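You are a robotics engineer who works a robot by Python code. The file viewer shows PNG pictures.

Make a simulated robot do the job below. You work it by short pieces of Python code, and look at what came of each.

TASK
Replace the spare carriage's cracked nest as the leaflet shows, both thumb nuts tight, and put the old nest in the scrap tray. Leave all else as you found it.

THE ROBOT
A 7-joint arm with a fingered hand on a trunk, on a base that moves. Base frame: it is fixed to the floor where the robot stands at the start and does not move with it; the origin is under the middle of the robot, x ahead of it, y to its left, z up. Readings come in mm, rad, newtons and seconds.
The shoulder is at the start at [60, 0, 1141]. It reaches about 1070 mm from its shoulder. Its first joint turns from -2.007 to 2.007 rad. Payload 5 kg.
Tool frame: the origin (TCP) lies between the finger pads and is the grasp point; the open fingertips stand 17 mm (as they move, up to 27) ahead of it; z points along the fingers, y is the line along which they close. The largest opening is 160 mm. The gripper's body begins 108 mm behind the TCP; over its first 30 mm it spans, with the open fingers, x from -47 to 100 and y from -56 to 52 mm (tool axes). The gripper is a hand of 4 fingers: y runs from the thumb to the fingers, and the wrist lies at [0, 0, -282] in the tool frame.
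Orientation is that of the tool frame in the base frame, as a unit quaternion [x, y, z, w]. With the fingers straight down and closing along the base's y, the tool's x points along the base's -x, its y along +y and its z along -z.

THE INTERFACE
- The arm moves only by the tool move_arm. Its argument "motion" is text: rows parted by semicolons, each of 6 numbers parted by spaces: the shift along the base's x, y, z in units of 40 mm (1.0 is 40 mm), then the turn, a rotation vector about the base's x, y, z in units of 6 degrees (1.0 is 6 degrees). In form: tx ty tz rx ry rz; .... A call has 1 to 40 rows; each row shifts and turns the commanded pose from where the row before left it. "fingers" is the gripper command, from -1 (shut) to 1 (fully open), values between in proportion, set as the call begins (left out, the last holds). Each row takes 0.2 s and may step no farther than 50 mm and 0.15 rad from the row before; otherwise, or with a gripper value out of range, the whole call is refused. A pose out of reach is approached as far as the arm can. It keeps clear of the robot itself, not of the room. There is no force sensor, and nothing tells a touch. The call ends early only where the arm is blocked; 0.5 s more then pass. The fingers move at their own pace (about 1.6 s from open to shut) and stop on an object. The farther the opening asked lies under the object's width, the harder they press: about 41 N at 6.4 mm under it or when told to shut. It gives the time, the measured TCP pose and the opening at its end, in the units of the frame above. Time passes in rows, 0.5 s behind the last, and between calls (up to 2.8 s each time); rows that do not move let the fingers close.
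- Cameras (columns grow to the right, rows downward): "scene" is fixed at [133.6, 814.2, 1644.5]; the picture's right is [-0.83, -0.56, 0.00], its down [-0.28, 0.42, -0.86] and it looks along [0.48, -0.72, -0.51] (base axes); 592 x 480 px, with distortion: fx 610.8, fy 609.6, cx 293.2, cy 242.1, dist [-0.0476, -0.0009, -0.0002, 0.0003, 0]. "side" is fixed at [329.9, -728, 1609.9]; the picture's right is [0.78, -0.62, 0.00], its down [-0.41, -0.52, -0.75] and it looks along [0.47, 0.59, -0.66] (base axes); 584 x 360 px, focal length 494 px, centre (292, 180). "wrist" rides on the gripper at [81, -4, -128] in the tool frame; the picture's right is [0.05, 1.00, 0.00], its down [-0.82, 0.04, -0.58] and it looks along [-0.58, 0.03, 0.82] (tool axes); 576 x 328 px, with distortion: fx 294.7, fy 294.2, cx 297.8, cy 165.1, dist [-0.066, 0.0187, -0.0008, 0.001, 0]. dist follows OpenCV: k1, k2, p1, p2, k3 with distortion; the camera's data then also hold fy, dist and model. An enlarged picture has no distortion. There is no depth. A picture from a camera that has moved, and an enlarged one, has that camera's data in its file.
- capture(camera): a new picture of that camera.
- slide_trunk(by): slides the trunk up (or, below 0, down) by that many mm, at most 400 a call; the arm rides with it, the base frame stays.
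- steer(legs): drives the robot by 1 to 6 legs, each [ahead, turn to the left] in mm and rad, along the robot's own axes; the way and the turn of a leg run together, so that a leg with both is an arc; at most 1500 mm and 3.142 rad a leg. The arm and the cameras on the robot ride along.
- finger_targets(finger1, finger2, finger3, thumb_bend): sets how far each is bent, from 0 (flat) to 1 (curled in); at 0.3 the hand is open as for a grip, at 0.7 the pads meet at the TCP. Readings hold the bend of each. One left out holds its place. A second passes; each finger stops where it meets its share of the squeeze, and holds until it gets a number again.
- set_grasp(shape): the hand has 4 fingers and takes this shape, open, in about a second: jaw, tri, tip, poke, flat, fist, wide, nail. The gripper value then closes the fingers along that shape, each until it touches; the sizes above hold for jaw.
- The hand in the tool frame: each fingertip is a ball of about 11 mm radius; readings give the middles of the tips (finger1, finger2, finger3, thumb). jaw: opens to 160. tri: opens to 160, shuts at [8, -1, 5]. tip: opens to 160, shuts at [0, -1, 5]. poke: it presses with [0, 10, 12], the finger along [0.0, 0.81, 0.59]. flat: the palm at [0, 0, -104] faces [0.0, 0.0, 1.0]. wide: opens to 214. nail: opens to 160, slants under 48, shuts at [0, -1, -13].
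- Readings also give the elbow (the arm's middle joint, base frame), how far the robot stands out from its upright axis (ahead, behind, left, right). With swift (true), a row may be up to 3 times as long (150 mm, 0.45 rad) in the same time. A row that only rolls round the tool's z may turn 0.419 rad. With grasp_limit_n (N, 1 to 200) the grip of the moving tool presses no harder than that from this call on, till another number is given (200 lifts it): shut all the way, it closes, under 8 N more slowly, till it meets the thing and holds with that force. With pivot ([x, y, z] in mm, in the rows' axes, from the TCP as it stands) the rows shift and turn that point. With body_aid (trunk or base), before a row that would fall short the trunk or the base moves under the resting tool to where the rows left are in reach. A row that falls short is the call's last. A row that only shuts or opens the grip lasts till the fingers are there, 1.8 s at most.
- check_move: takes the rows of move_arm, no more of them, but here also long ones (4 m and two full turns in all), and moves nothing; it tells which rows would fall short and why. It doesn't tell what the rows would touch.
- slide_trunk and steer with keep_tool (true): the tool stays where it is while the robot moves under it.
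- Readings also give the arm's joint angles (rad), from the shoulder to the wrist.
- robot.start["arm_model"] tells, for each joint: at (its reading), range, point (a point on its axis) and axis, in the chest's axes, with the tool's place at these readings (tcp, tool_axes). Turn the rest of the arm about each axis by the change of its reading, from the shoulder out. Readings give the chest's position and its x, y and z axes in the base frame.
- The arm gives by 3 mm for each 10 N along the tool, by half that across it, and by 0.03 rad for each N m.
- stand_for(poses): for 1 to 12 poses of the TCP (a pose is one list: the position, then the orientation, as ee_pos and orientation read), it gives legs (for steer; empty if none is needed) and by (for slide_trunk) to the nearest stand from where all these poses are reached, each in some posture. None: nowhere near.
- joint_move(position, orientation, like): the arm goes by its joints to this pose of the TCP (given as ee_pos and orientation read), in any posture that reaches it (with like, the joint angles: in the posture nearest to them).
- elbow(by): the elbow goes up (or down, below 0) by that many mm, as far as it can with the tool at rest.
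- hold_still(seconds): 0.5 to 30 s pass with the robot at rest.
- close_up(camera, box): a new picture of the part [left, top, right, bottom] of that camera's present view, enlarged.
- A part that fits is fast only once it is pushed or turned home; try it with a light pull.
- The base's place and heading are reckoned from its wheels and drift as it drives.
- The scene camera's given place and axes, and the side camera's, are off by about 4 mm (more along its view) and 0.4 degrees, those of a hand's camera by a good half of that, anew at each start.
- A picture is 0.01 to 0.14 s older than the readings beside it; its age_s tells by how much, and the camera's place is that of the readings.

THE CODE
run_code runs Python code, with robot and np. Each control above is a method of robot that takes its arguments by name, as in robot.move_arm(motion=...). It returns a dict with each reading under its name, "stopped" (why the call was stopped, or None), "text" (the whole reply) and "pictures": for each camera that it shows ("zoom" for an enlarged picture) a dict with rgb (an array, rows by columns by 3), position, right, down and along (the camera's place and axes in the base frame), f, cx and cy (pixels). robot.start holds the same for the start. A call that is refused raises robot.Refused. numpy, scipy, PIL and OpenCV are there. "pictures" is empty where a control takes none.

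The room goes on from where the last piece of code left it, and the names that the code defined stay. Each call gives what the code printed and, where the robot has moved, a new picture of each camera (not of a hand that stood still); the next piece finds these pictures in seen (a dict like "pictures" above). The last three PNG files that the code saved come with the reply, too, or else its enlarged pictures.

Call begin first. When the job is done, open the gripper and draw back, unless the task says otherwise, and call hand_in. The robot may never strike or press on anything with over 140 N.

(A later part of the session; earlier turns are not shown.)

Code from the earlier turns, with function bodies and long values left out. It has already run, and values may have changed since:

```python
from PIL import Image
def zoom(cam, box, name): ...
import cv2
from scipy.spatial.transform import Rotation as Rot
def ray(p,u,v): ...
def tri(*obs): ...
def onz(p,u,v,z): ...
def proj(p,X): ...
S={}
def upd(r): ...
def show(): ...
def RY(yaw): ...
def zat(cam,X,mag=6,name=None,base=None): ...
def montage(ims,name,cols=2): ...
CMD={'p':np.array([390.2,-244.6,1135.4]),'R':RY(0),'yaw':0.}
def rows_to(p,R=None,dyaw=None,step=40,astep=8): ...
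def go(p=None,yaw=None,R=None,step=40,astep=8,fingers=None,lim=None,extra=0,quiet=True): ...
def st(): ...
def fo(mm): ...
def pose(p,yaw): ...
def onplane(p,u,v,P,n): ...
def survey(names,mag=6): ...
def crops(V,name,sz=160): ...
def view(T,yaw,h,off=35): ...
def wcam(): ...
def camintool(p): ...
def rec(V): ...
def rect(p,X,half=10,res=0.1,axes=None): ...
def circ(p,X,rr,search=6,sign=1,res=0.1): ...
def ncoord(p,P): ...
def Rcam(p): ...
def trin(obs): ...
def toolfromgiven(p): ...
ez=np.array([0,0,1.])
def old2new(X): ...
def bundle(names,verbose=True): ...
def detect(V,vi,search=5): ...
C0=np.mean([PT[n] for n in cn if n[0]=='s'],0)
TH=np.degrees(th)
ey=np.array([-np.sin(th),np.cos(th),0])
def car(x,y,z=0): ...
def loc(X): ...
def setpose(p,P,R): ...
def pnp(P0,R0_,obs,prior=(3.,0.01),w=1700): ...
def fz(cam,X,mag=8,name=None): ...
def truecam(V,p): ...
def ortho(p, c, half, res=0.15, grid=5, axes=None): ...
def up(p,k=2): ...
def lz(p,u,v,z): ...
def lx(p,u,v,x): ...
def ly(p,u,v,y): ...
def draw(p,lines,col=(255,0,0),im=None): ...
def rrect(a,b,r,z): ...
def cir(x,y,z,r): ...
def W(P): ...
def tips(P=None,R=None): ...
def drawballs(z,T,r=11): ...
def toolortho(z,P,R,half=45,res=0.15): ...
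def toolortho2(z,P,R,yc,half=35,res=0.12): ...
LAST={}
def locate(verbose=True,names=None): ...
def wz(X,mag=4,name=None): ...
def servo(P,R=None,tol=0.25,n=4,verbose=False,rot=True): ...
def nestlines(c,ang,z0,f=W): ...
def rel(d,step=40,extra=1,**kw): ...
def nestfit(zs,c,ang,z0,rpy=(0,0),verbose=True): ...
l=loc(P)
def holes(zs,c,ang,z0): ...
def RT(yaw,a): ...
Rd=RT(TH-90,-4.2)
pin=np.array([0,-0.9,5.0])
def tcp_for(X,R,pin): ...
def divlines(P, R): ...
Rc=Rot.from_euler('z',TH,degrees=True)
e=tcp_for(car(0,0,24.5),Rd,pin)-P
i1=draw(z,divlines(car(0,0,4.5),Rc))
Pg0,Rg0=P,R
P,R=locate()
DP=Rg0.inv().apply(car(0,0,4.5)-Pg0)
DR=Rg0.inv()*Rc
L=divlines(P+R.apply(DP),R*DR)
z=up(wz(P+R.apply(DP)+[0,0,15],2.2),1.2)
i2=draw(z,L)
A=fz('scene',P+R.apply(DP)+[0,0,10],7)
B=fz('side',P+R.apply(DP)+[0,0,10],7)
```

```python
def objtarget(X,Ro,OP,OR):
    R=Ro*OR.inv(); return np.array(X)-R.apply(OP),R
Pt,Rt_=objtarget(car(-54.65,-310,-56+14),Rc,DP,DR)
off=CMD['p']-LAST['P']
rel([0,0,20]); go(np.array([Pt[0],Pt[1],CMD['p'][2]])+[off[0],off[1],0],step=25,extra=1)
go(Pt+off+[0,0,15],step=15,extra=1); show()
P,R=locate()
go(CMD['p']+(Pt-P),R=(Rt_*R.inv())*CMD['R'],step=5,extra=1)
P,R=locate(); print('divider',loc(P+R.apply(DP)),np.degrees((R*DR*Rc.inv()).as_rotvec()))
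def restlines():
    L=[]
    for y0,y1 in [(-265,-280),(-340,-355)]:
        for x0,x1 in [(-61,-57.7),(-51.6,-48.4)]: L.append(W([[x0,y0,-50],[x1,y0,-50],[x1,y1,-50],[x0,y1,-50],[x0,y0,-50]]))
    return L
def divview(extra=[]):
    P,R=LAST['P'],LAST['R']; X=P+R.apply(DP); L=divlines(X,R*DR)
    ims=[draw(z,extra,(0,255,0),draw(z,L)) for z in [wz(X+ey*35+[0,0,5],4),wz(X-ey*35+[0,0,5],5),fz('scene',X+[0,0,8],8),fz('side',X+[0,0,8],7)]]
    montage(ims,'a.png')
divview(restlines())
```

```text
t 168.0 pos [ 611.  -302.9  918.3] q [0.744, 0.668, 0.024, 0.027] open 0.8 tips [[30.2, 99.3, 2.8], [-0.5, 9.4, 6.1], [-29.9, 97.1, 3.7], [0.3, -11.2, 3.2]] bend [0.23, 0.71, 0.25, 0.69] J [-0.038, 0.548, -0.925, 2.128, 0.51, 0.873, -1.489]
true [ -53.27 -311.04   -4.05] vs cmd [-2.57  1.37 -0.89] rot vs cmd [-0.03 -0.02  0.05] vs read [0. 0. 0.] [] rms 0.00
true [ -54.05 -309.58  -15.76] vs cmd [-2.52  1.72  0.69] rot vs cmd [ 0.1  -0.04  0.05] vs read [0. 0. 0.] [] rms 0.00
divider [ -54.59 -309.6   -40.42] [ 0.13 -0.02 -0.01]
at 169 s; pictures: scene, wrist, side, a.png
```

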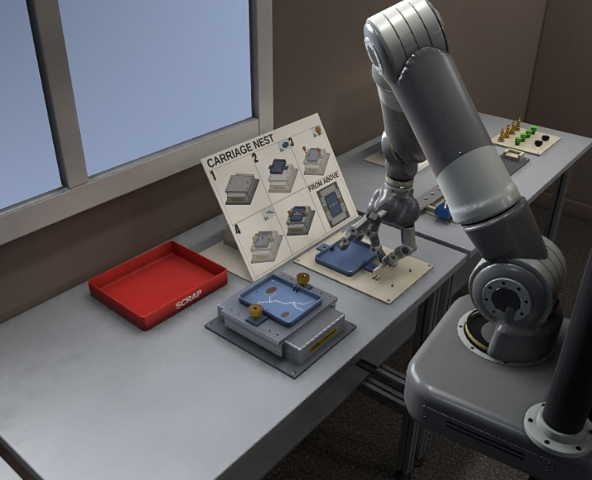

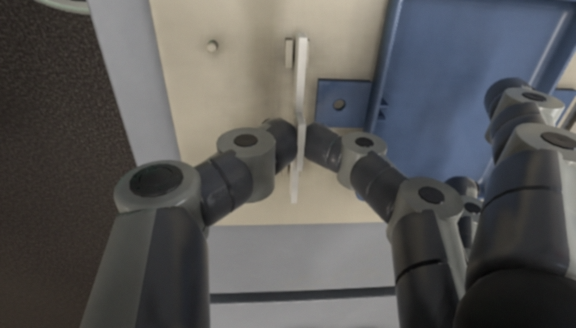

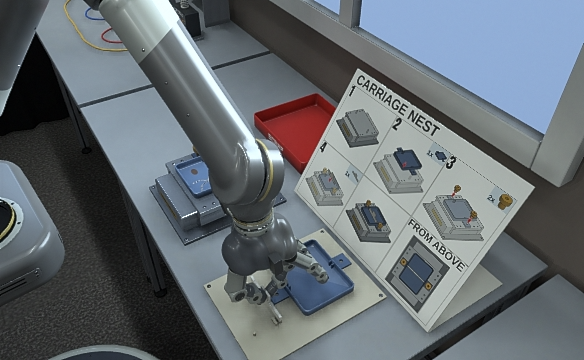

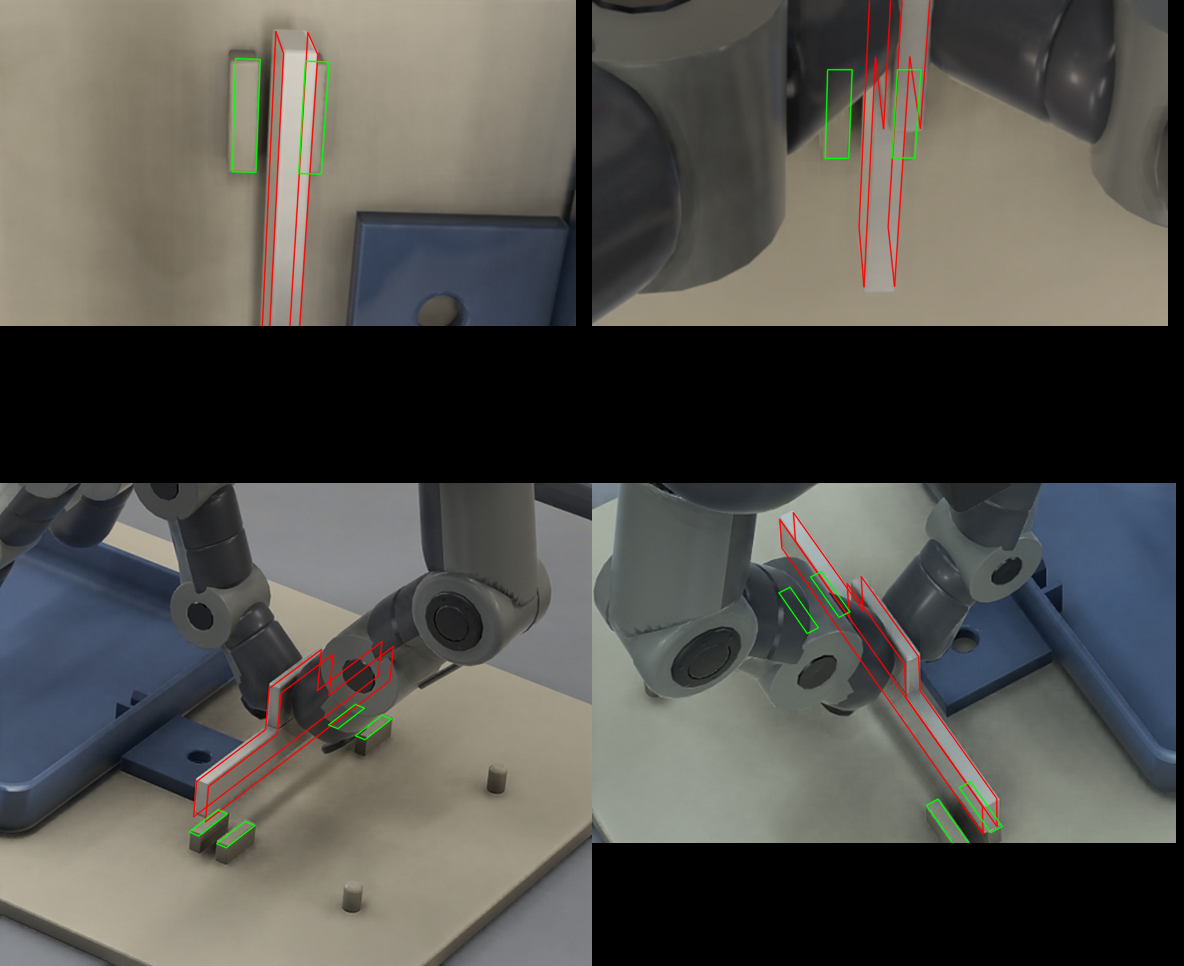

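```python
rel([-0.4,-0.3,-7.5],step=2.5)
P,R=locate(); print('divider',loc(P+R.apply(DP)),np.degrees((R*DR*Rc.inv()).as_rotvec()))
divview(restlines())
```

```text
true [ -54.31 -310.36  -23.91] vs cmd [-2.38  1.24  0.04] rot vs cmd [0.1  0.01 0.02] vs read [0. 0. 0.] [] rms 0.00
divider [ -54.87 -310.38  -48.57] [ 0.13  0.03 -0.03]
at 171 s; pictures: scene, wrist, side, a.png
```

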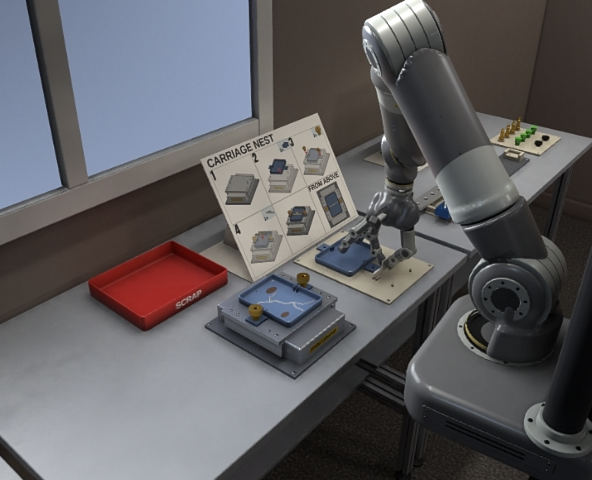

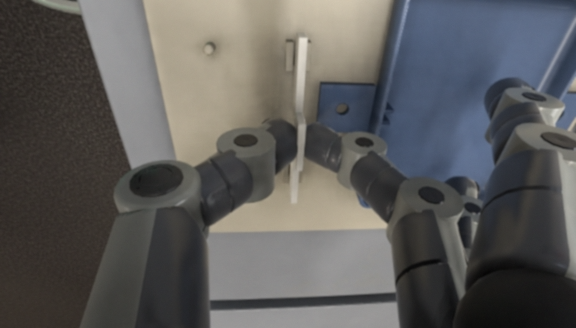

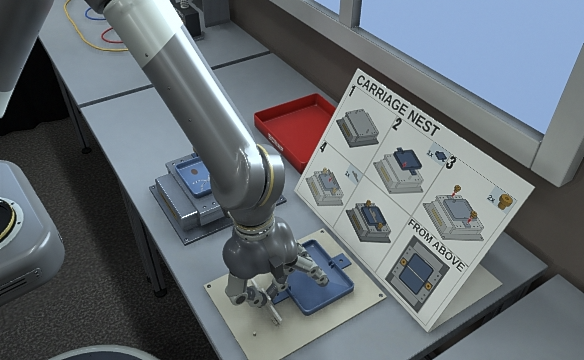

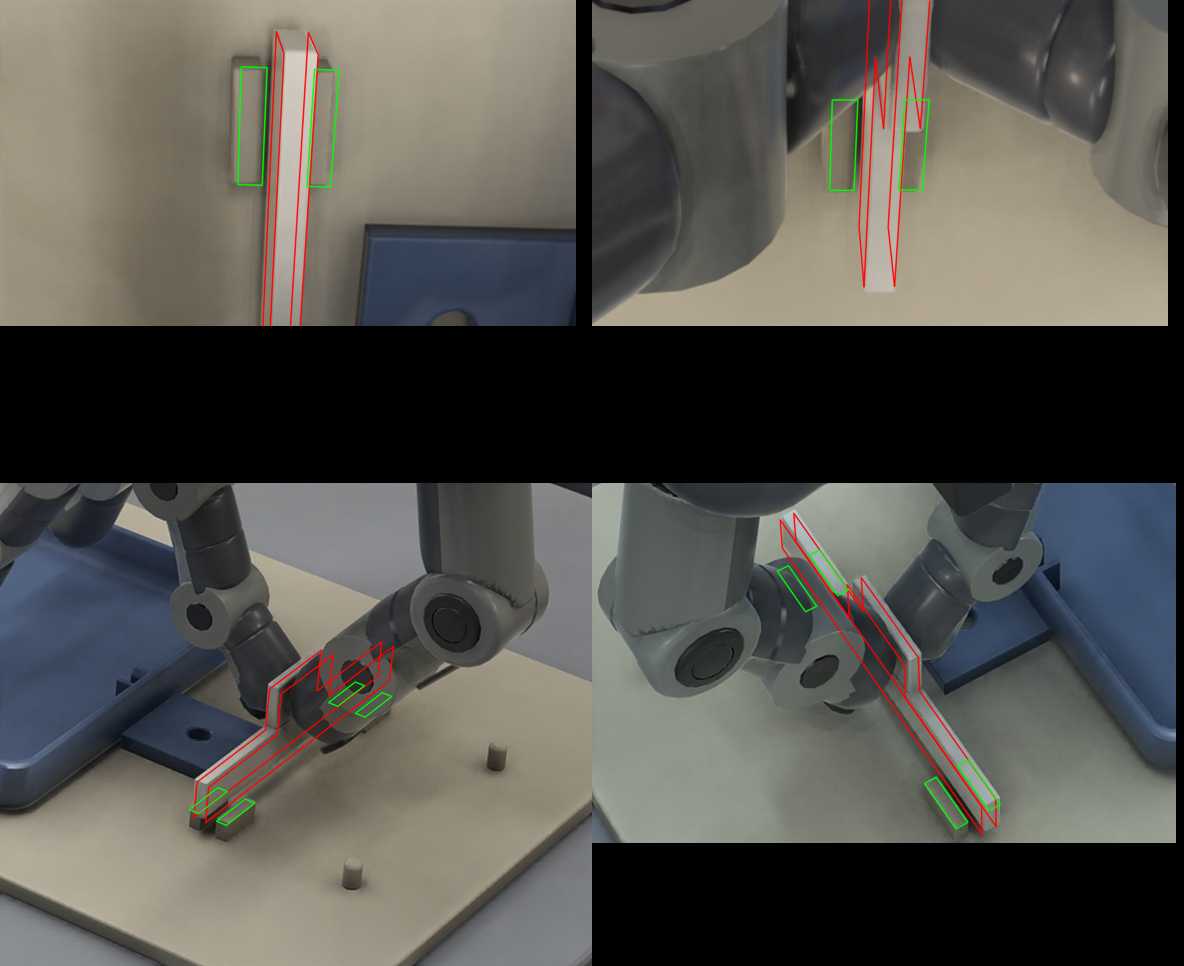

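```python
rel([-0.3,0,-3.5],step=1.5); rel([0,0,-4.0],step=1.5,extra=2)
P,R=locate(); print('divider',loc(P+R.apply(DP)),np.degrees((R*DR*Rc.inv()).as_rotvec()))
L=divlines(car(-54.8,-310,-56),Rc)
X=car(-54.8,-310,-50)
montage([draw(z,L) for z in [fz('scene',X+ey*30,14),fz('side',X-ey*30,12)]],'a.png')
```

```text
true [ -54.96 -311.14  -31.09] vs cmd [-2.72  0.46  0.35] rot vs cmd [0.12 0.05 0.04] vs read [0. 0. 0.] [] rms 0.00
divider [ -55.54 -311.15  -55.76] [ 0.16  0.07 -0.01]
at 173 s; pictures: scene, wrist, side, a.png
```

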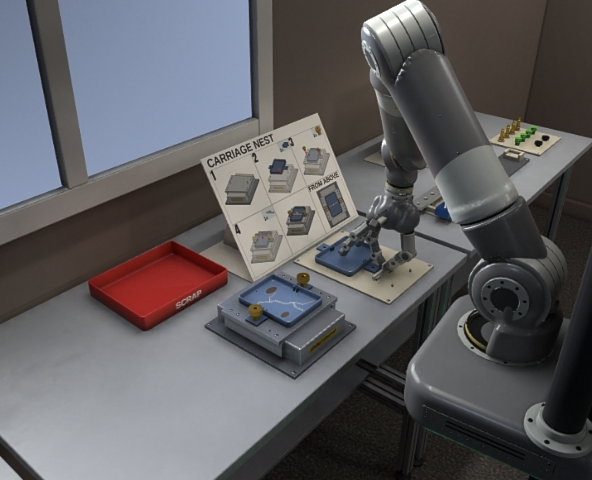

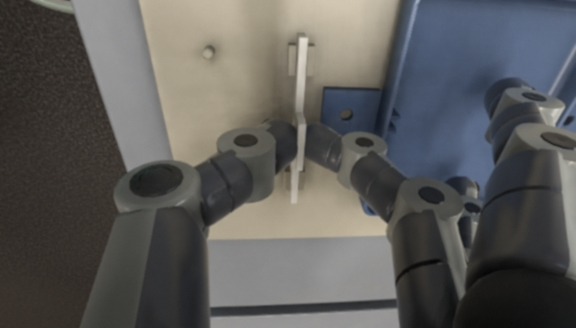

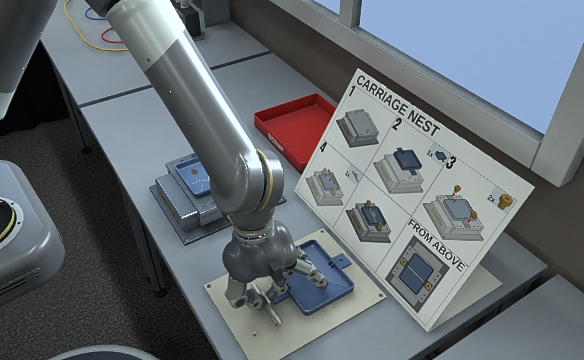

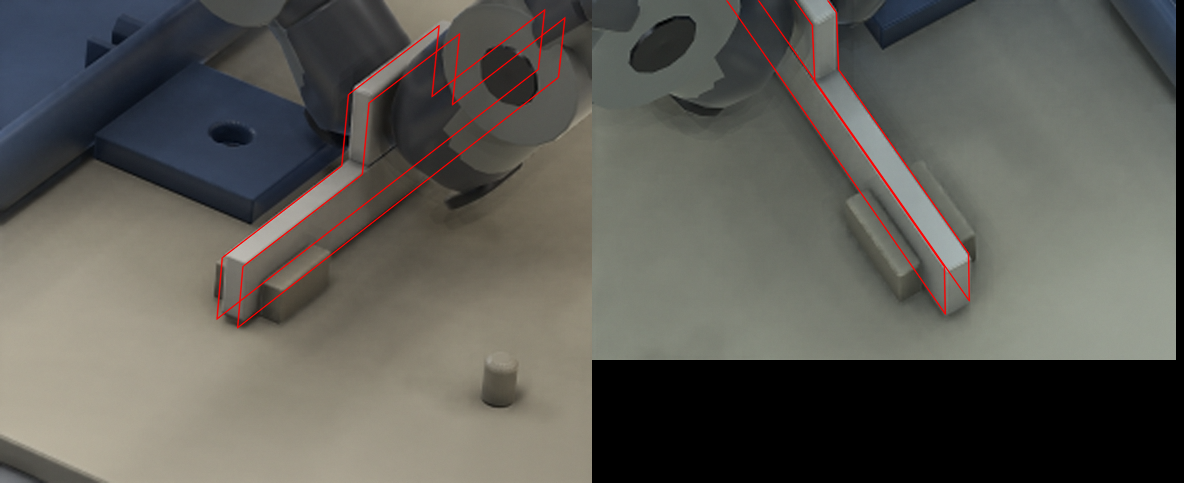

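```python
rel([0,0,-0.3],step=1.5)
go(fingers=fo(24),extra=7); show()
rel([0,0,12],step=4); rel([0,0,60],step=20)
montage([draw(z,L) for z in [fz('scene',X,9),fz('side',X,7)]],'a.png')
st()
```

```text
t 175.6 pos [ 610.  -302.6  892. ] q [0.741, 0.671, 0.025, 0.028] open 24.1 tips [[29.6, 123.8, -15.0], [0.1, 22.2, 6.7], [-29.9, 125.5, -15.1], [-0.2, -25.6, 3.5]] bend [0.02, 0.64, 0.01, 0.64] J [0.017, 0.588, -0.859, 2.142, 0.593, 0.81, -1.538]
t 177.6 pos [ 611.6 -301.8  962.6] err [-0.75  1.71  0.3 ] yaw -95.9 aerr [-0.   -0.04  0.03] open 24.2 J [-0.12, 0.463, -1.019, 2.108, 0.368, 0.958, -1.429] roll [5.934, -1.92] chest [205.6, 0.8, 1141.3]
at 178 s; pictures: scene, wrist, side, a.png
```

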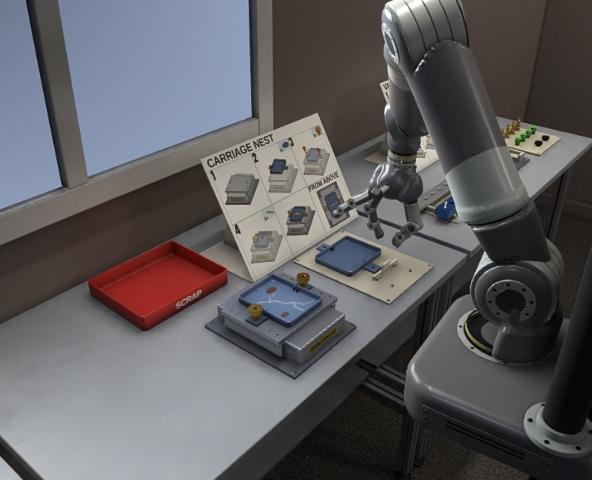

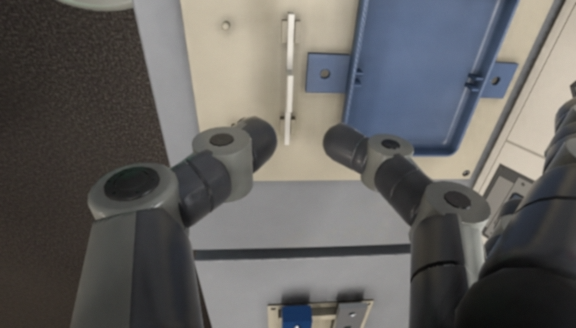

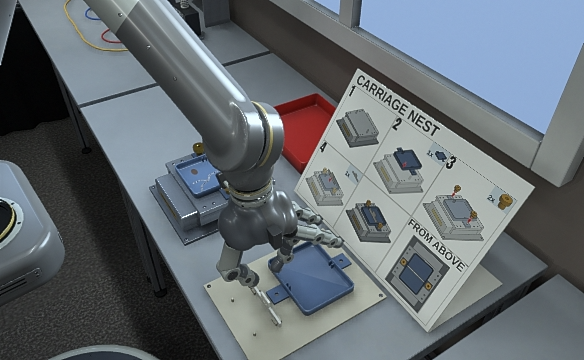

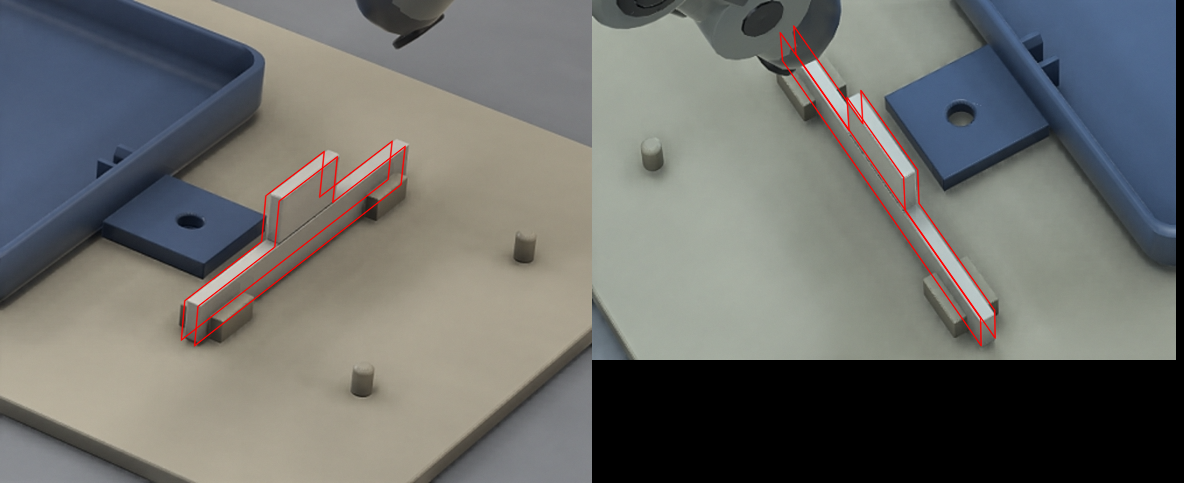

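```python
go(CMD['p']+[0,0,70],R=RY(TH-90))
upd(robot.set_grasp(shape='nail'))
go(car(0,-72,90),fingers=fo(40),extra=6,quiet=False)
r=upd(robot.elbow(by=100)); st(); print(S['elbow'])
go(car(0,-72,55),extra=1,quiet=False); show()
for y in [-96,-186,-276,-186,-96,-6,30,-96]:
    go(yaw=y,astep=15,extra=1,quiet=False); locate()
```

```text
t 182.6 pos [ 685.6  -69.7 1015.1] err [-3.44  0.88  3.05] yaw -95.9 aerr [-0.   -0.    0.33] open 39.3 J [-0.881, 0.356, -1.199, 2.11, 0.119, 1.1, -0.745] roll [5.411, -2.443] chest [205.4, 1.0, 1141.1]
t 183.8 pos [ 686.   -69.8 1014.9] err [-3.04  0.78  2.85] yaw -95.9 aerr [0.09 0.08 0.33] open 39.3 J [-0.578, 0.22, -0.819, 2.11, -0.072, 1.04, -0.536] roll [5.411, -2.443] chest [205.3, 0.7, 1141.5]
[374.7, 38.5, 1512.8]
t 184.7 pos [688.9 -70.3 977. ] err [-0.14  0.28 -0.05] yaw -95.9 aerr [0.09 0.08 0.33] open 39.4 J [-0.531, 0.297, -0.78, 2.138, 0.038, 0.944, -0.576] roll [5.411, -2.618] chest [205.9, 1.2, 1141.4]
t 184.7 pos [688.9 -70.3 977. ] q [0.741, 0.672, 0.0, -0.001] open 39.4 tips [[29.8, 121.5, -12.6], [0.3, 30.0, -12.0], [-29.7, 123.7, -16.1], [-0.6, -33.1, -13.1]] bend [0.03, 0.65, 0.02, 0.5] J [-0.531, 0.297, -0.78, 2.138, 0.038, 0.944, -0.576]
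t 185.1 pos [688.5 -70.2 977.3] err [-0.54  0.38  0.25] yaw -96.0 aerr [-0.   -0.    0.41] open 39.4 J [-0.532, 0.295, -0.782, 2.14, 0.038, 0.944, -0.576] roll [5.411, -2.618] chest [205.4, 1.1, 1141.4]
true [ -1.18 -71.09  55.87] vs cmd [-1.18  0.91  0.87] rot vs cmd [ 0.04 -0.1   0.29] vs read [-0.55  0.59  0.25] ['sR0', 'sR1', 'sR2', 'sR3', 'b1'] rms 0.08
t 186.9 pos [687.7 -68.9 979.2] err [-1.34  1.68  2.15] yaw -186.0 aerr [-0.    0.    0.04] open 39.4 J [-0.824, 0.445, -1.148, 2.142, 0.258, 1.031, 0.756] roll [3.84, -4.189] chest [205.3, 0.8, 1141.3]
true [ -2.1  -70.79  56.02] vs cmd [-2.1   1.21  1.02] rot vs cmd [ 0.02 -0.06  0.02] vs read [-0.12  0.38 -0.46] ['sL0', 'sR0', 'sL1', 'sR1', 'sL2', 'sR2'] rms 0.15
t 188.4 pos [687.9 -68.5 979.3] err [-1.14  2.08  2.25] yaw -276.0 aerr [-0.17 -0.15 -0.16] open 39.4 J [-0.991, 0.834, -1.501, 2.145, 0.565, 1.353, 1.878] roll [2.269, -5.76] chest [205.5, 1.4, 1141.7]
true [ -2.29 -70.52  55.96] vs cmd [-2.29  1.48  0.96] rot vs cmd [-0.12 -0.32  0.15] vs read [-0.36  0.46 -0.56] ['sL0', 'sR0', 'sL1', 'sR1', 'sL2', 'sR2', 'sL3', 'sR3'] rms 0.15
t 190.1 pos [688.  -68.7 979. ] err [-1.04  1.88  1.95] yaw -186.0 aerr [ 0.11 -0.01  0.16] open 39.4 J [-0.826, 0.449, -1.152, 2.142, 0.264, 1.028, 0.75] roll [3.84, -4.189] chest [205.2, 1.1, 1141.7]
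true [ -1.77 -70.49  55.65] vs cmd [-1.77  1.51  0.65] rot vs cmd [-0.07 -0.13  0.27] vs read [-0.28  0.3  -0.93] ['sL0', 'sR0', 'sL1', 'sR1', 'sL2', 'sR2'] rms 0.19
t 191.8 pos [686.1 -68.2 977.3] err [-2.94  2.38  0.25] yaw -96.0 aerr [-0.01 -0.16  0.16] open 39.4 J [-0.494, 0.281, -0.733, 2.147, 0.017, 0.93, -0.546] roll [5.411, -2.618] chest [205.2, 1.1, 1141.7]
true [ -2.8  -70.19  54.95] vs cmd [-2.8   1.81 -0.05] rot vs cmd [-0.01 -0.25  0.3 ] vs read [ 0.23 -0.47  0.33] ['sR0', 'sR1', 'sR2', 'sR3', 'b1'] rms 0.12
t 193.4 pos [686.5 -68.4 977.6] err [-2.54  2.18  0.55] yaw -6.0 aerr [ 0.   -0.    0.73] open 39.4 J [-0.229, 0.237, -0.433, 2.143, -0.103, 0.916, -2.007] roll [6.283, -1.047] chest [205.3, 1.0, 1141.3]
true [ -2.91 -70.81  55.19] vs cmd [-2.91  1.19  0.19] rot vs cmd [ 0.01 -0.12  0.45] vs read [0.55 0.14 0.11] ['sL0', 'sR0', 'sL1', 'sR1', 'sL2', 'sR2', 'sL3', 'sR3'] rms 0.14
t 194.3 pos [689.  -69.7 977.2] err [-0.04  0.88  0.15] yaw 30.0 aerr [ 0.03 -0.11  0.49] open 39.4 J [-0.122, 0.229, -0.318, 2.142, -0.14, 0.911, -2.601] roll [6.283, -0.524] chest [205.4, 1.0, 1141.3]
true [ -1.84 -71.18  54.95] vs cmd [-1.84  0.82 -0.05] rot vs cmd [-0.   -0.17  0.5 ] vs read [-0.71 -0.11 -0.2 ] ['sL0', 'sR0', 'sL1', 'sR1', 'sL2', 'sL3', 'b1'] rms 0.10
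t 196.5 pos [688.1 -69.  977.6] err [-0.94  1.58  0.55] yaw -96.0 aerr [ 0.01  0.16 -0.08] open 39.4 J [-0.501, 0.288, -0.742, 2.138, 0.016, 0.944, -0.545] roll [5.411, -2.618] chest [205.1, 0.6, 1140.6]
true [ -1.41 -70.    55.15] vs cmd [-1.41  2.    0.15] rot vs cmd [-0.11  0.07  0.07] vs read [ 0.26  1.13 -0.  ] ['sR0', 'sR1', 'sR2', 'sR3', 'b1'] rms 0.09
at 196 s; pictures: scene, wrist, side, 596_zoom.png, 597_zoom.png, 598_zoom.png
```

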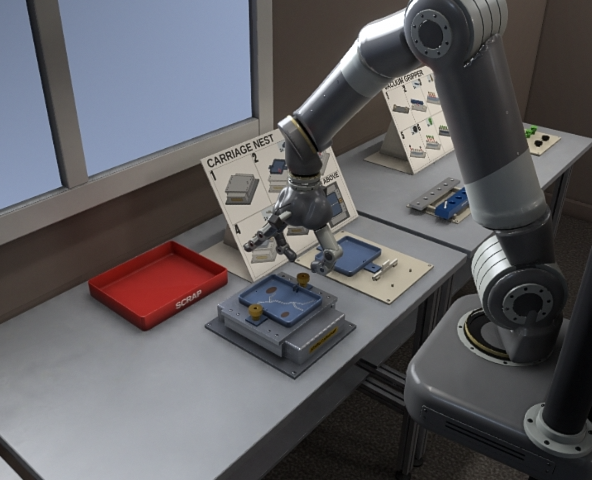

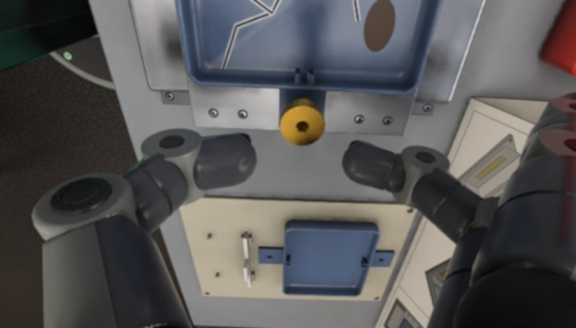

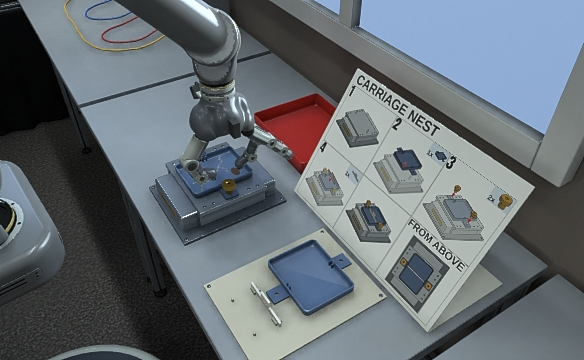

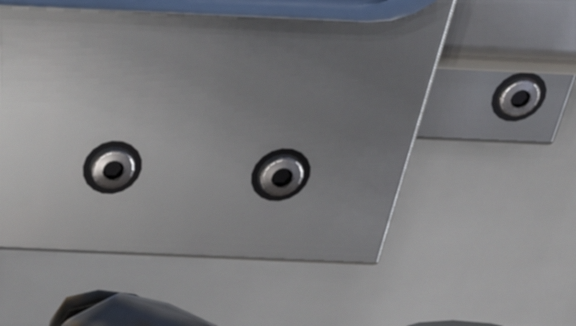

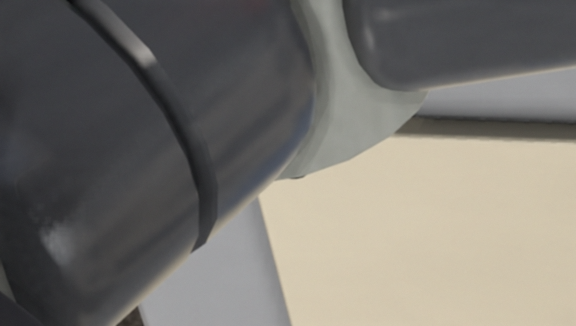

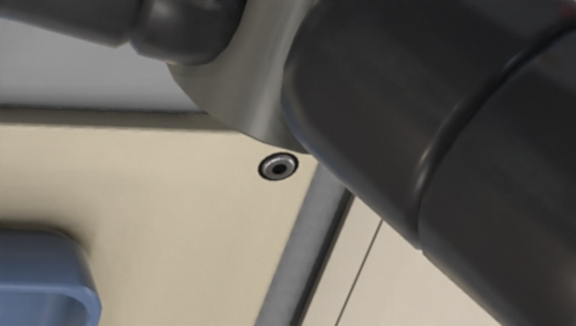

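```python
go(yaw=-186,astep=15,extra=1)
r=upd(robot.elbow(by=150)); st(); print(S['elbow'])
go(yaw=-276,astep=15,extra=1,quiet=False)
P,R=locate()
pinN=np.array([0,-0.9,0.])
NR=car(0,-72,0); NL=car(0,72,0)
def at_nut(N,z,yaw=None):
    R=RY(CMD['yaw'] if yaw is None else yaw); return N+ez*z-R.apply(pinN)
go(CMD['p']+at_nut(NR,36)-P,R=RY(CMD['yaw'])*R.inv()*CMD['R'],step=8,extra=1); P,R=locate()
go(CMD['p']+at_nut(NR,22)-P,step=5,extra=1); P,R=locate()
go(CMD['p']+at_nut(NR,15.7)-P,step=3,extra=1); P,R=locate(); show()
def nutview(N,zc=22,name='a.png',lines=[]):
    montage([draw(z,lines) for z in [wz(N+ez*zc,3),fz('scene',N+ez*zc,10),fz('side',N+ez*zc,9)]],name,3)
nutview(NR)
```

```text
t 200.3 pos [687.  -69.2 977.5] err [-2.04  1.38  0.45] yaw -186.0 aerr [-0.11  0.12  0.27] open 39.4 J [-0.18, 0.236, -0.38, 2.14, -0.122, 0.918, 1.154] roll [3.84, -4.189] chest [206.0, 0.2, 1141.6]
[390.0, 9.1, 1506.6]
t 201.8 pos [687.5 -68.9 976.5] err [-1.54  1.68 -0.55] yaw -276.0 aerr [ 0.4  -0.1  -0.32] open 39.4 J [-0.421, 0.269, -0.654, 2.142, -0.009, 0.93, 2.625] roll [2.269, -5.934] chest [206.0, 0.7, 1141.5]
true [ -1.89 -70.95  54.87] vs cmd [-1.89  1.05 -0.13] rot vs cmd [ 0.34 -0.15 -0.15] vs read [-0.21 -0.    0.2 ] ['sL0', 'sR0', 'sL1', 'sR1', 'sL2', 'sR2', 'sL3', 'sR3'] rms 0.12
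true [ -1.37 -73.7   36.3 ] vs cmd [-2.36 -0.65  0.17] rot vs cmd [-0.03 -0.01 -0.13] vs read [ 0.31  0.21 -0.08] ['sR0', 'sR1', 'sR2', 'sR3'] rms 0.07
true [  0.08 -71.18  22.45] vs cmd [-1.39  0.17  0.62] rot vs cmd [-0.02 -0.09 -0.12] vs read [ 0.31  0.24 -0.43] ['sR0', 'sR1', 'sR2', 'sR3'] rms 0.09
true [ -1.07 -71.8   15.64] vs cmd [-1.56  0.37  0.56] rot vs cmd [-0.11 -0.13 -0.13] vs read [0.06 0.41 0.22] ['sR0', 'sR1', 'sR2', 'sR3'] rms 0.09
t 204.8 pos [687.8 -69.9 937.6] q [-0.67, 0.742, -0.002, -0.002] open 39.4 tips [[29.8, 121.5, -12.6], [0.3, 30.0, -12.0], [-29.7, 123.7, -16.1], [-0.6, -33.1, -13.1]] bend [0.03, 0.65, 0.02, 0.5] J [-0.389, 0.353, -0.62, 2.164, 0.087, 0.824, 2.601]
at 205 s; pictures: scene, wrist, side, a.png
```

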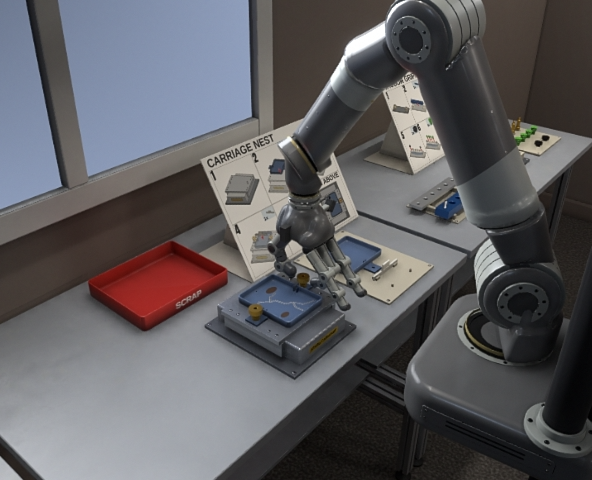

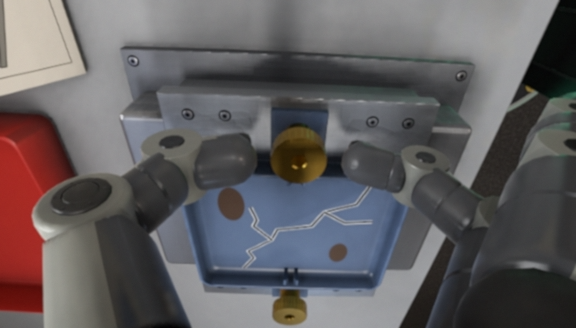

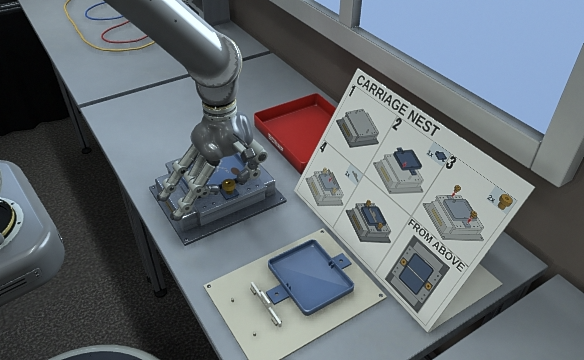

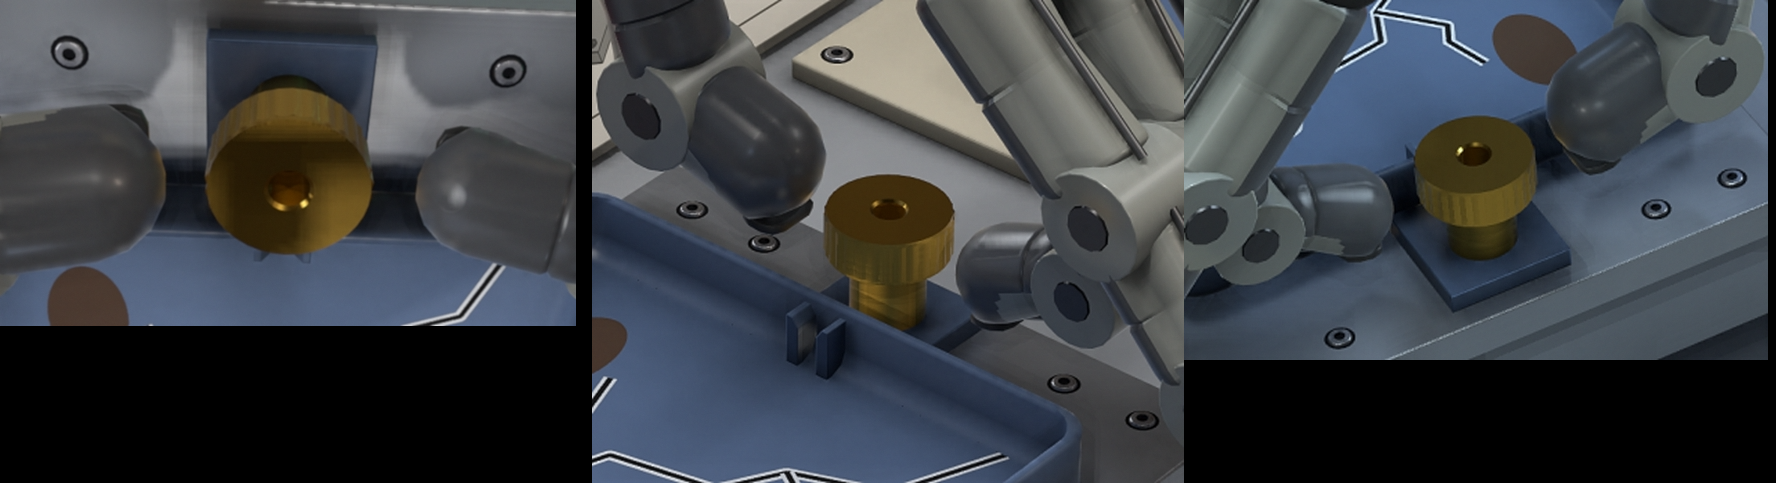

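```python
go(fingers=-1,lim=35,extra=8); show(); P,R=locate()
nutview(NR)
```

```text
t 207.4 pos [687.1 -69.7 937.2] q [-0.669, 0.743, -0.002, -0.003] open 18.9 tips [[30.1, 94.5, 4.1], [-0.3, 18.3, -12.2], [-30.2, 94.7, 4.4], [-0.2, -23.4, -14.4]] bend [0.27, 0.72, 0.27, 0.55] J [-0.391, 0.354, -0.62, 2.166, 0.087, 0.824, 2.602]
true [ -1.32 -70.73  14.97] vs cmd [-1.81  1.43 -0.11] rot vs cmd [-0.1  -0.01 -0.16] vs read [0.55 0.92 0.76] ['sR0', 'sR1', 'sR2', 'sR3'] rms 0.05
at 207 s; pictures: scene, wrist, side, a.png
```

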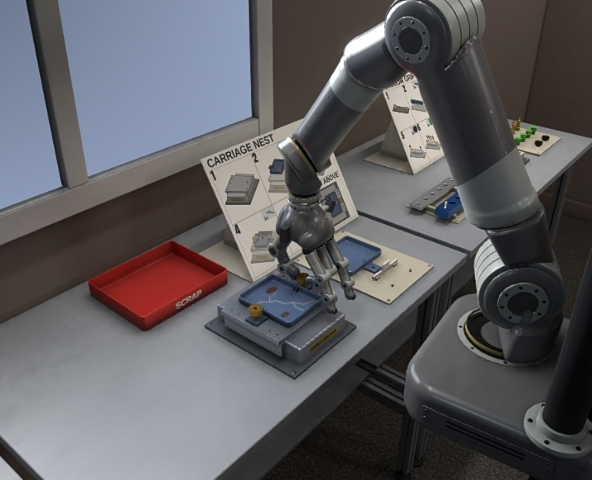

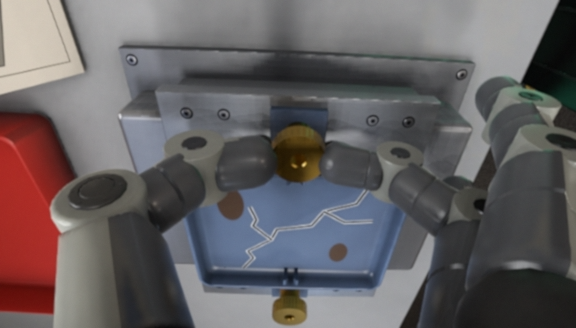

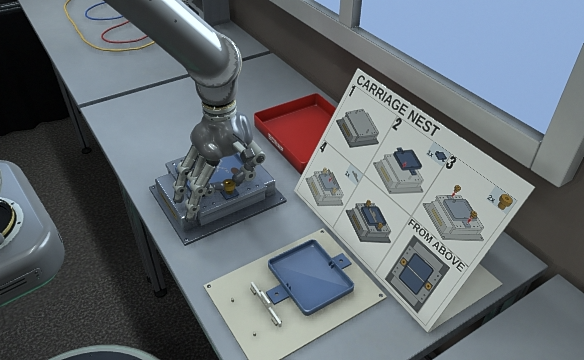

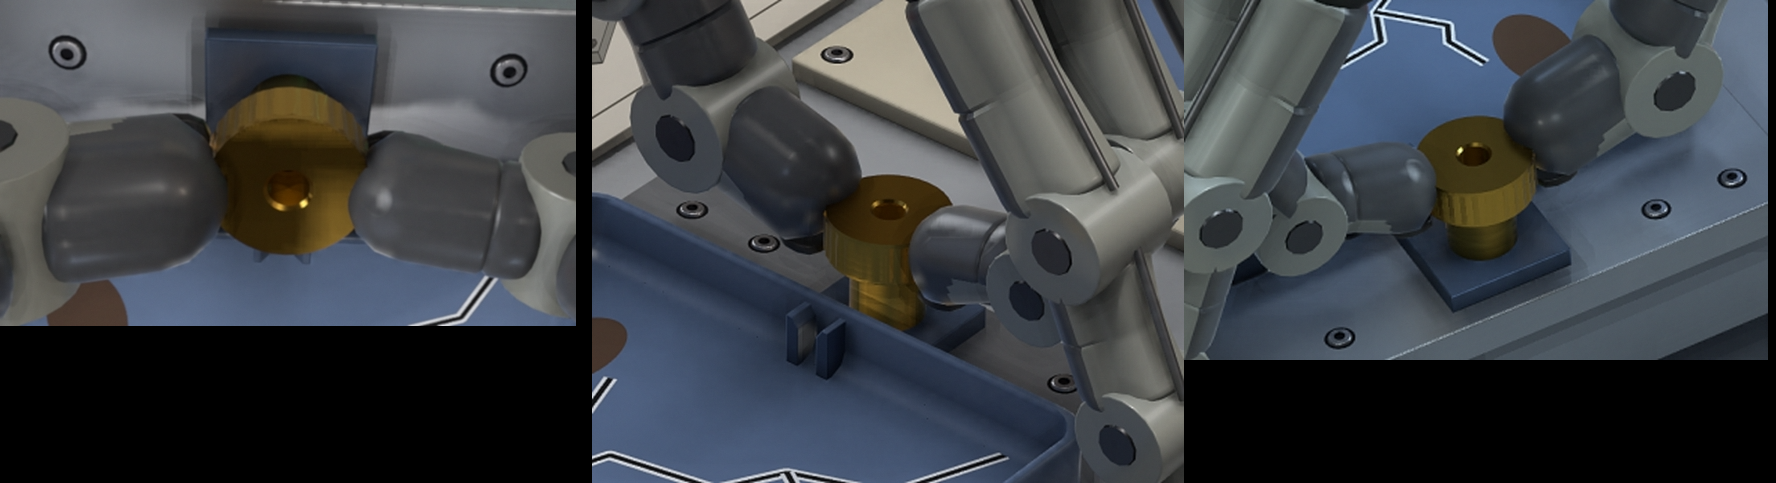

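```python
def knurl(N,zt,cam='side',r=13):
    # unwrap the head's side as seen by a camera
    z=wz(N+ez*(zt-5),5) if cam=='wrist' else fz(cam,N+ez*(zt-8),16)
    d=z['position']-N; a0=np.arctan2(d[1],d[0])
    a=a0+np.radians(np.linspace(-75,75,451)); rows=[]
    for rr,zz in [(13,np.linspace(zt-0.5,zt-9,40)),(8,np.linspace(zt-17,zt-25,40))]:
        A_,Z_=np.meshgrid(a,zz); Pn=N+np.stack([rr*np.cos(A_),rr*np.sin(A_),Z_],-1)
        uv=proj(z,Pn.reshape(-1,3)).reshape(40,451,2).astype(np.float32)
        rows.append(cv2.remap(z['rgb'],uv[...,0],uv[...,1],cv2.INTER_CUBIC))
    return np.clip(np.vstack(rows).astype(float)*1.8,0,255).astype(np.uint8)
K=[[knurl(NR,30,'side'),knurl(NR,30,'scene'),knurl(NR,30,'wrist')]]
for y in [-266,-256,-246]:
    go(yaw=y,astep=4,extra=2,quiet=False); locate(); print(S['fingertips'])
    K.append([knurl(NR,30,'side'),knurl(NR,30,'scene'),knurl(NR,30,'wrist')])
montage(sum(K,[]),'b.png',3)
nutview(NR)
```

```text
t 208.9 pos [686.5 -68.5 937. ] err [-3.01  2.29 -0.13] yaw -266.0 aerr [-0.3   0.05 -0.02] open 19.4 J [-0.361, 0.346, -0.583, 2.166, 0.061, 0.819, 2.454] roll [2.443, -6.283] chest [205.3, 0.7, 1141.3]
true [ -1.78 -71.03  15.32] vs cmd [-2.27  1.13  0.24] rot vs cmd [-0.27  0.14 -0.06] vs read [0.7  0.16 0.24] ['sR1', 'sR2', 'sR3'] rms 0.07
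[[30.1, 91.1, 6.2], [-0.2, 18.8, -11.7], [-30.2, 89.6, 6.9], [-0.3, -23.9, -14.2]]
t 210.3 pos [687.6 -69.2 936.5] err [-1.91  1.59 -0.63] yaw -256.0 aerr [-0.04  0.01  0.07] open 18.9 J [-0.325, 0.337, -0.543, 2.168, 0.047, 0.81, 2.295] roll [2.618, -6.109] chest [205.1, 0.7, 1141.3]
true [ -1.54 -70.29  14.96] vs cmd [-2.03  1.87 -0.11] rot vs cmd [-0.04 -0.    0.03] vs read [0.38 0.45 0.65] ['sR1', 'sR2', 'sR3'] rms 0.17
[[30.4, 95.0, 4.6], [0.2, 18.4, -12.8], [-30.1, 94.9, 4.6], [0.2, -22.1, -14.8]]
t 211.4 pos [687.2 -68.5 938.3] err [-2.31  2.29  1.17] yaw -246.0 aerr [-0.08  0.19 -0.07] open 18.5 J [-0.295, 0.33, -0.508, 2.168, 0.023, 0.81, 2.143] roll [2.793, -5.934] chest [205.3, 0.7, 1141.3]
true [ -2.   -70.68  15.42] vs cmd [-2.49  1.49  0.34] rot vs cmd [-0.1   0.16 -0.15] vs read [ 0.48  0.   -0.35] ['sR2', 'sR3'] rms 0.03
[[30.4, 95.0, 4.6], [0.2, 18.4, -12.8], [-30.1, 94.9, 4.6], [0.2, -22.1, -14.8]]
at 212 s; pictures: scene, wrist, side, b.png, a.png
```

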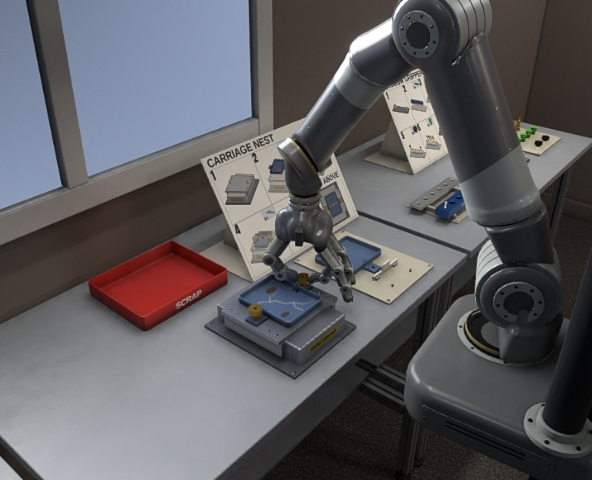

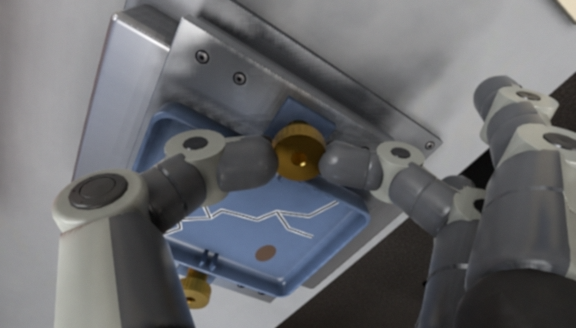

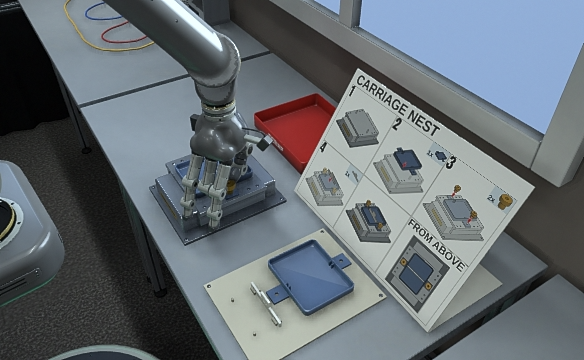

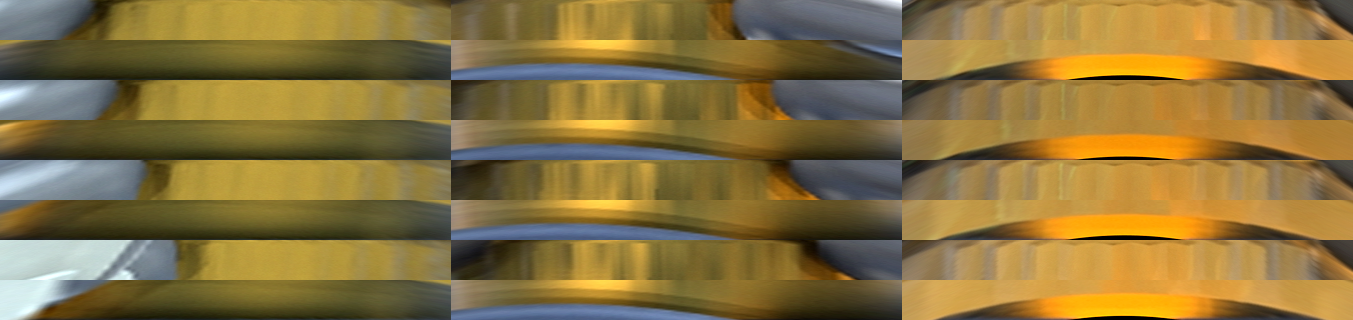

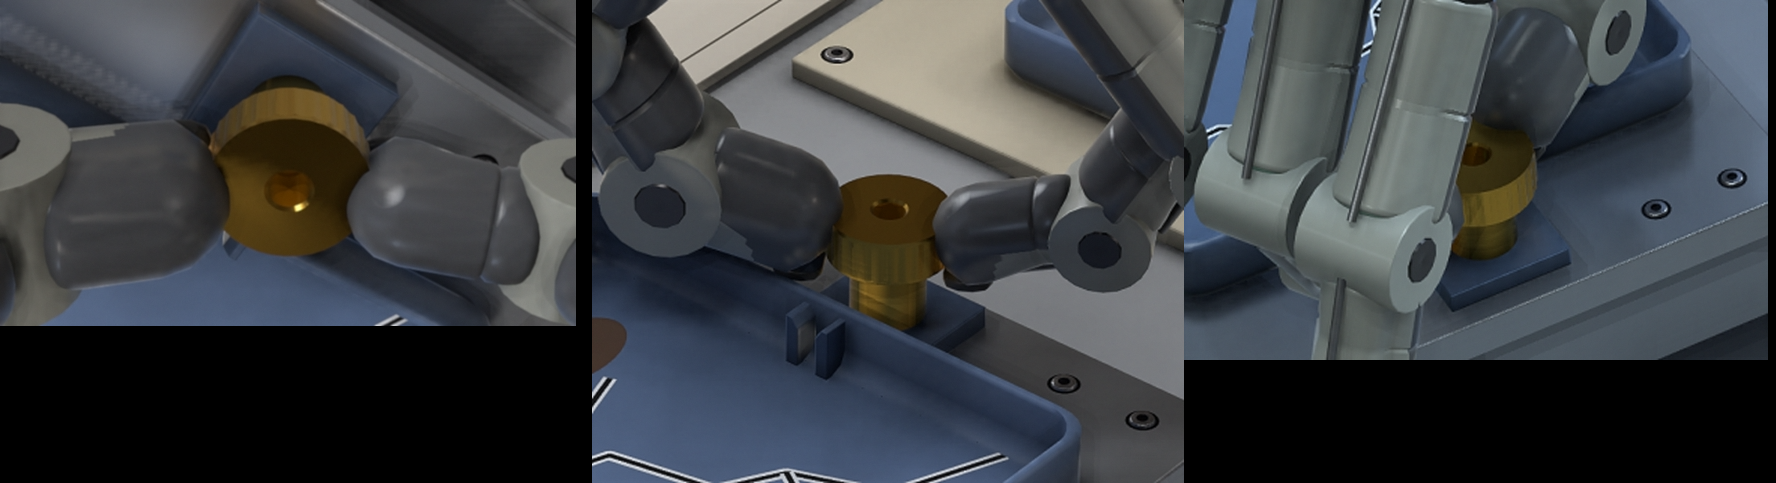

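```python
K=[[knurl(NR,30,'scene'),knurl(NR,30,'wrist')]]
for y in [-243,-240,-237,-234]:
    go(yaw=y,astep=3,extra=1); locate(False)
    K.append([knurl(NR,30,'scene'),knurl(NR,30,'wrist')])
M=np.vstack([np.hstack([k[0][:40],k[1][:40]]) for k in K]); Image.fromarray(cv2.resize(M,None,fx=1.5,fy=2)).save('b.png')
def nuttop(N,z0,cams=('scene','side','wrist'),verbose=True):
    zs=[]
    for cam in cams:
        z=wz(N+ez*z0,6) if cam=='wrist' else fz(cam,N+ez*z0,12)
        P,s,r=circ(z,N+ez*z0,[3.7,3.8,3.9,4.0],4)
        o=z['position']; d=P-o; dh=d[:2]; t=((N-o)[:2]@dh)/(dh@dh); X=o+d*t
        zs.append((cam,round(float(X[2]-C0[2]),2),round(float(np.linalg.norm((X-N)[:2])),2),round(float(s),2)))
    if verbose: print('nut top',zs)
    return zs
nuttop(NR,30); nuttop(NL,30,('scene','side'));
```

```text
nut top [('scene', 29.89, 0.21, 0.44), ('side', 28.3, 3.49, 0.09), ('wrist', 29.52, 0.75, 0.13)]
nut top [('scene', 29.55, 0.32, 0.46), ('side', 30.25, 3.46, 0.06)]
at 214 s; pictures: scene, wrist, side, b.png
```

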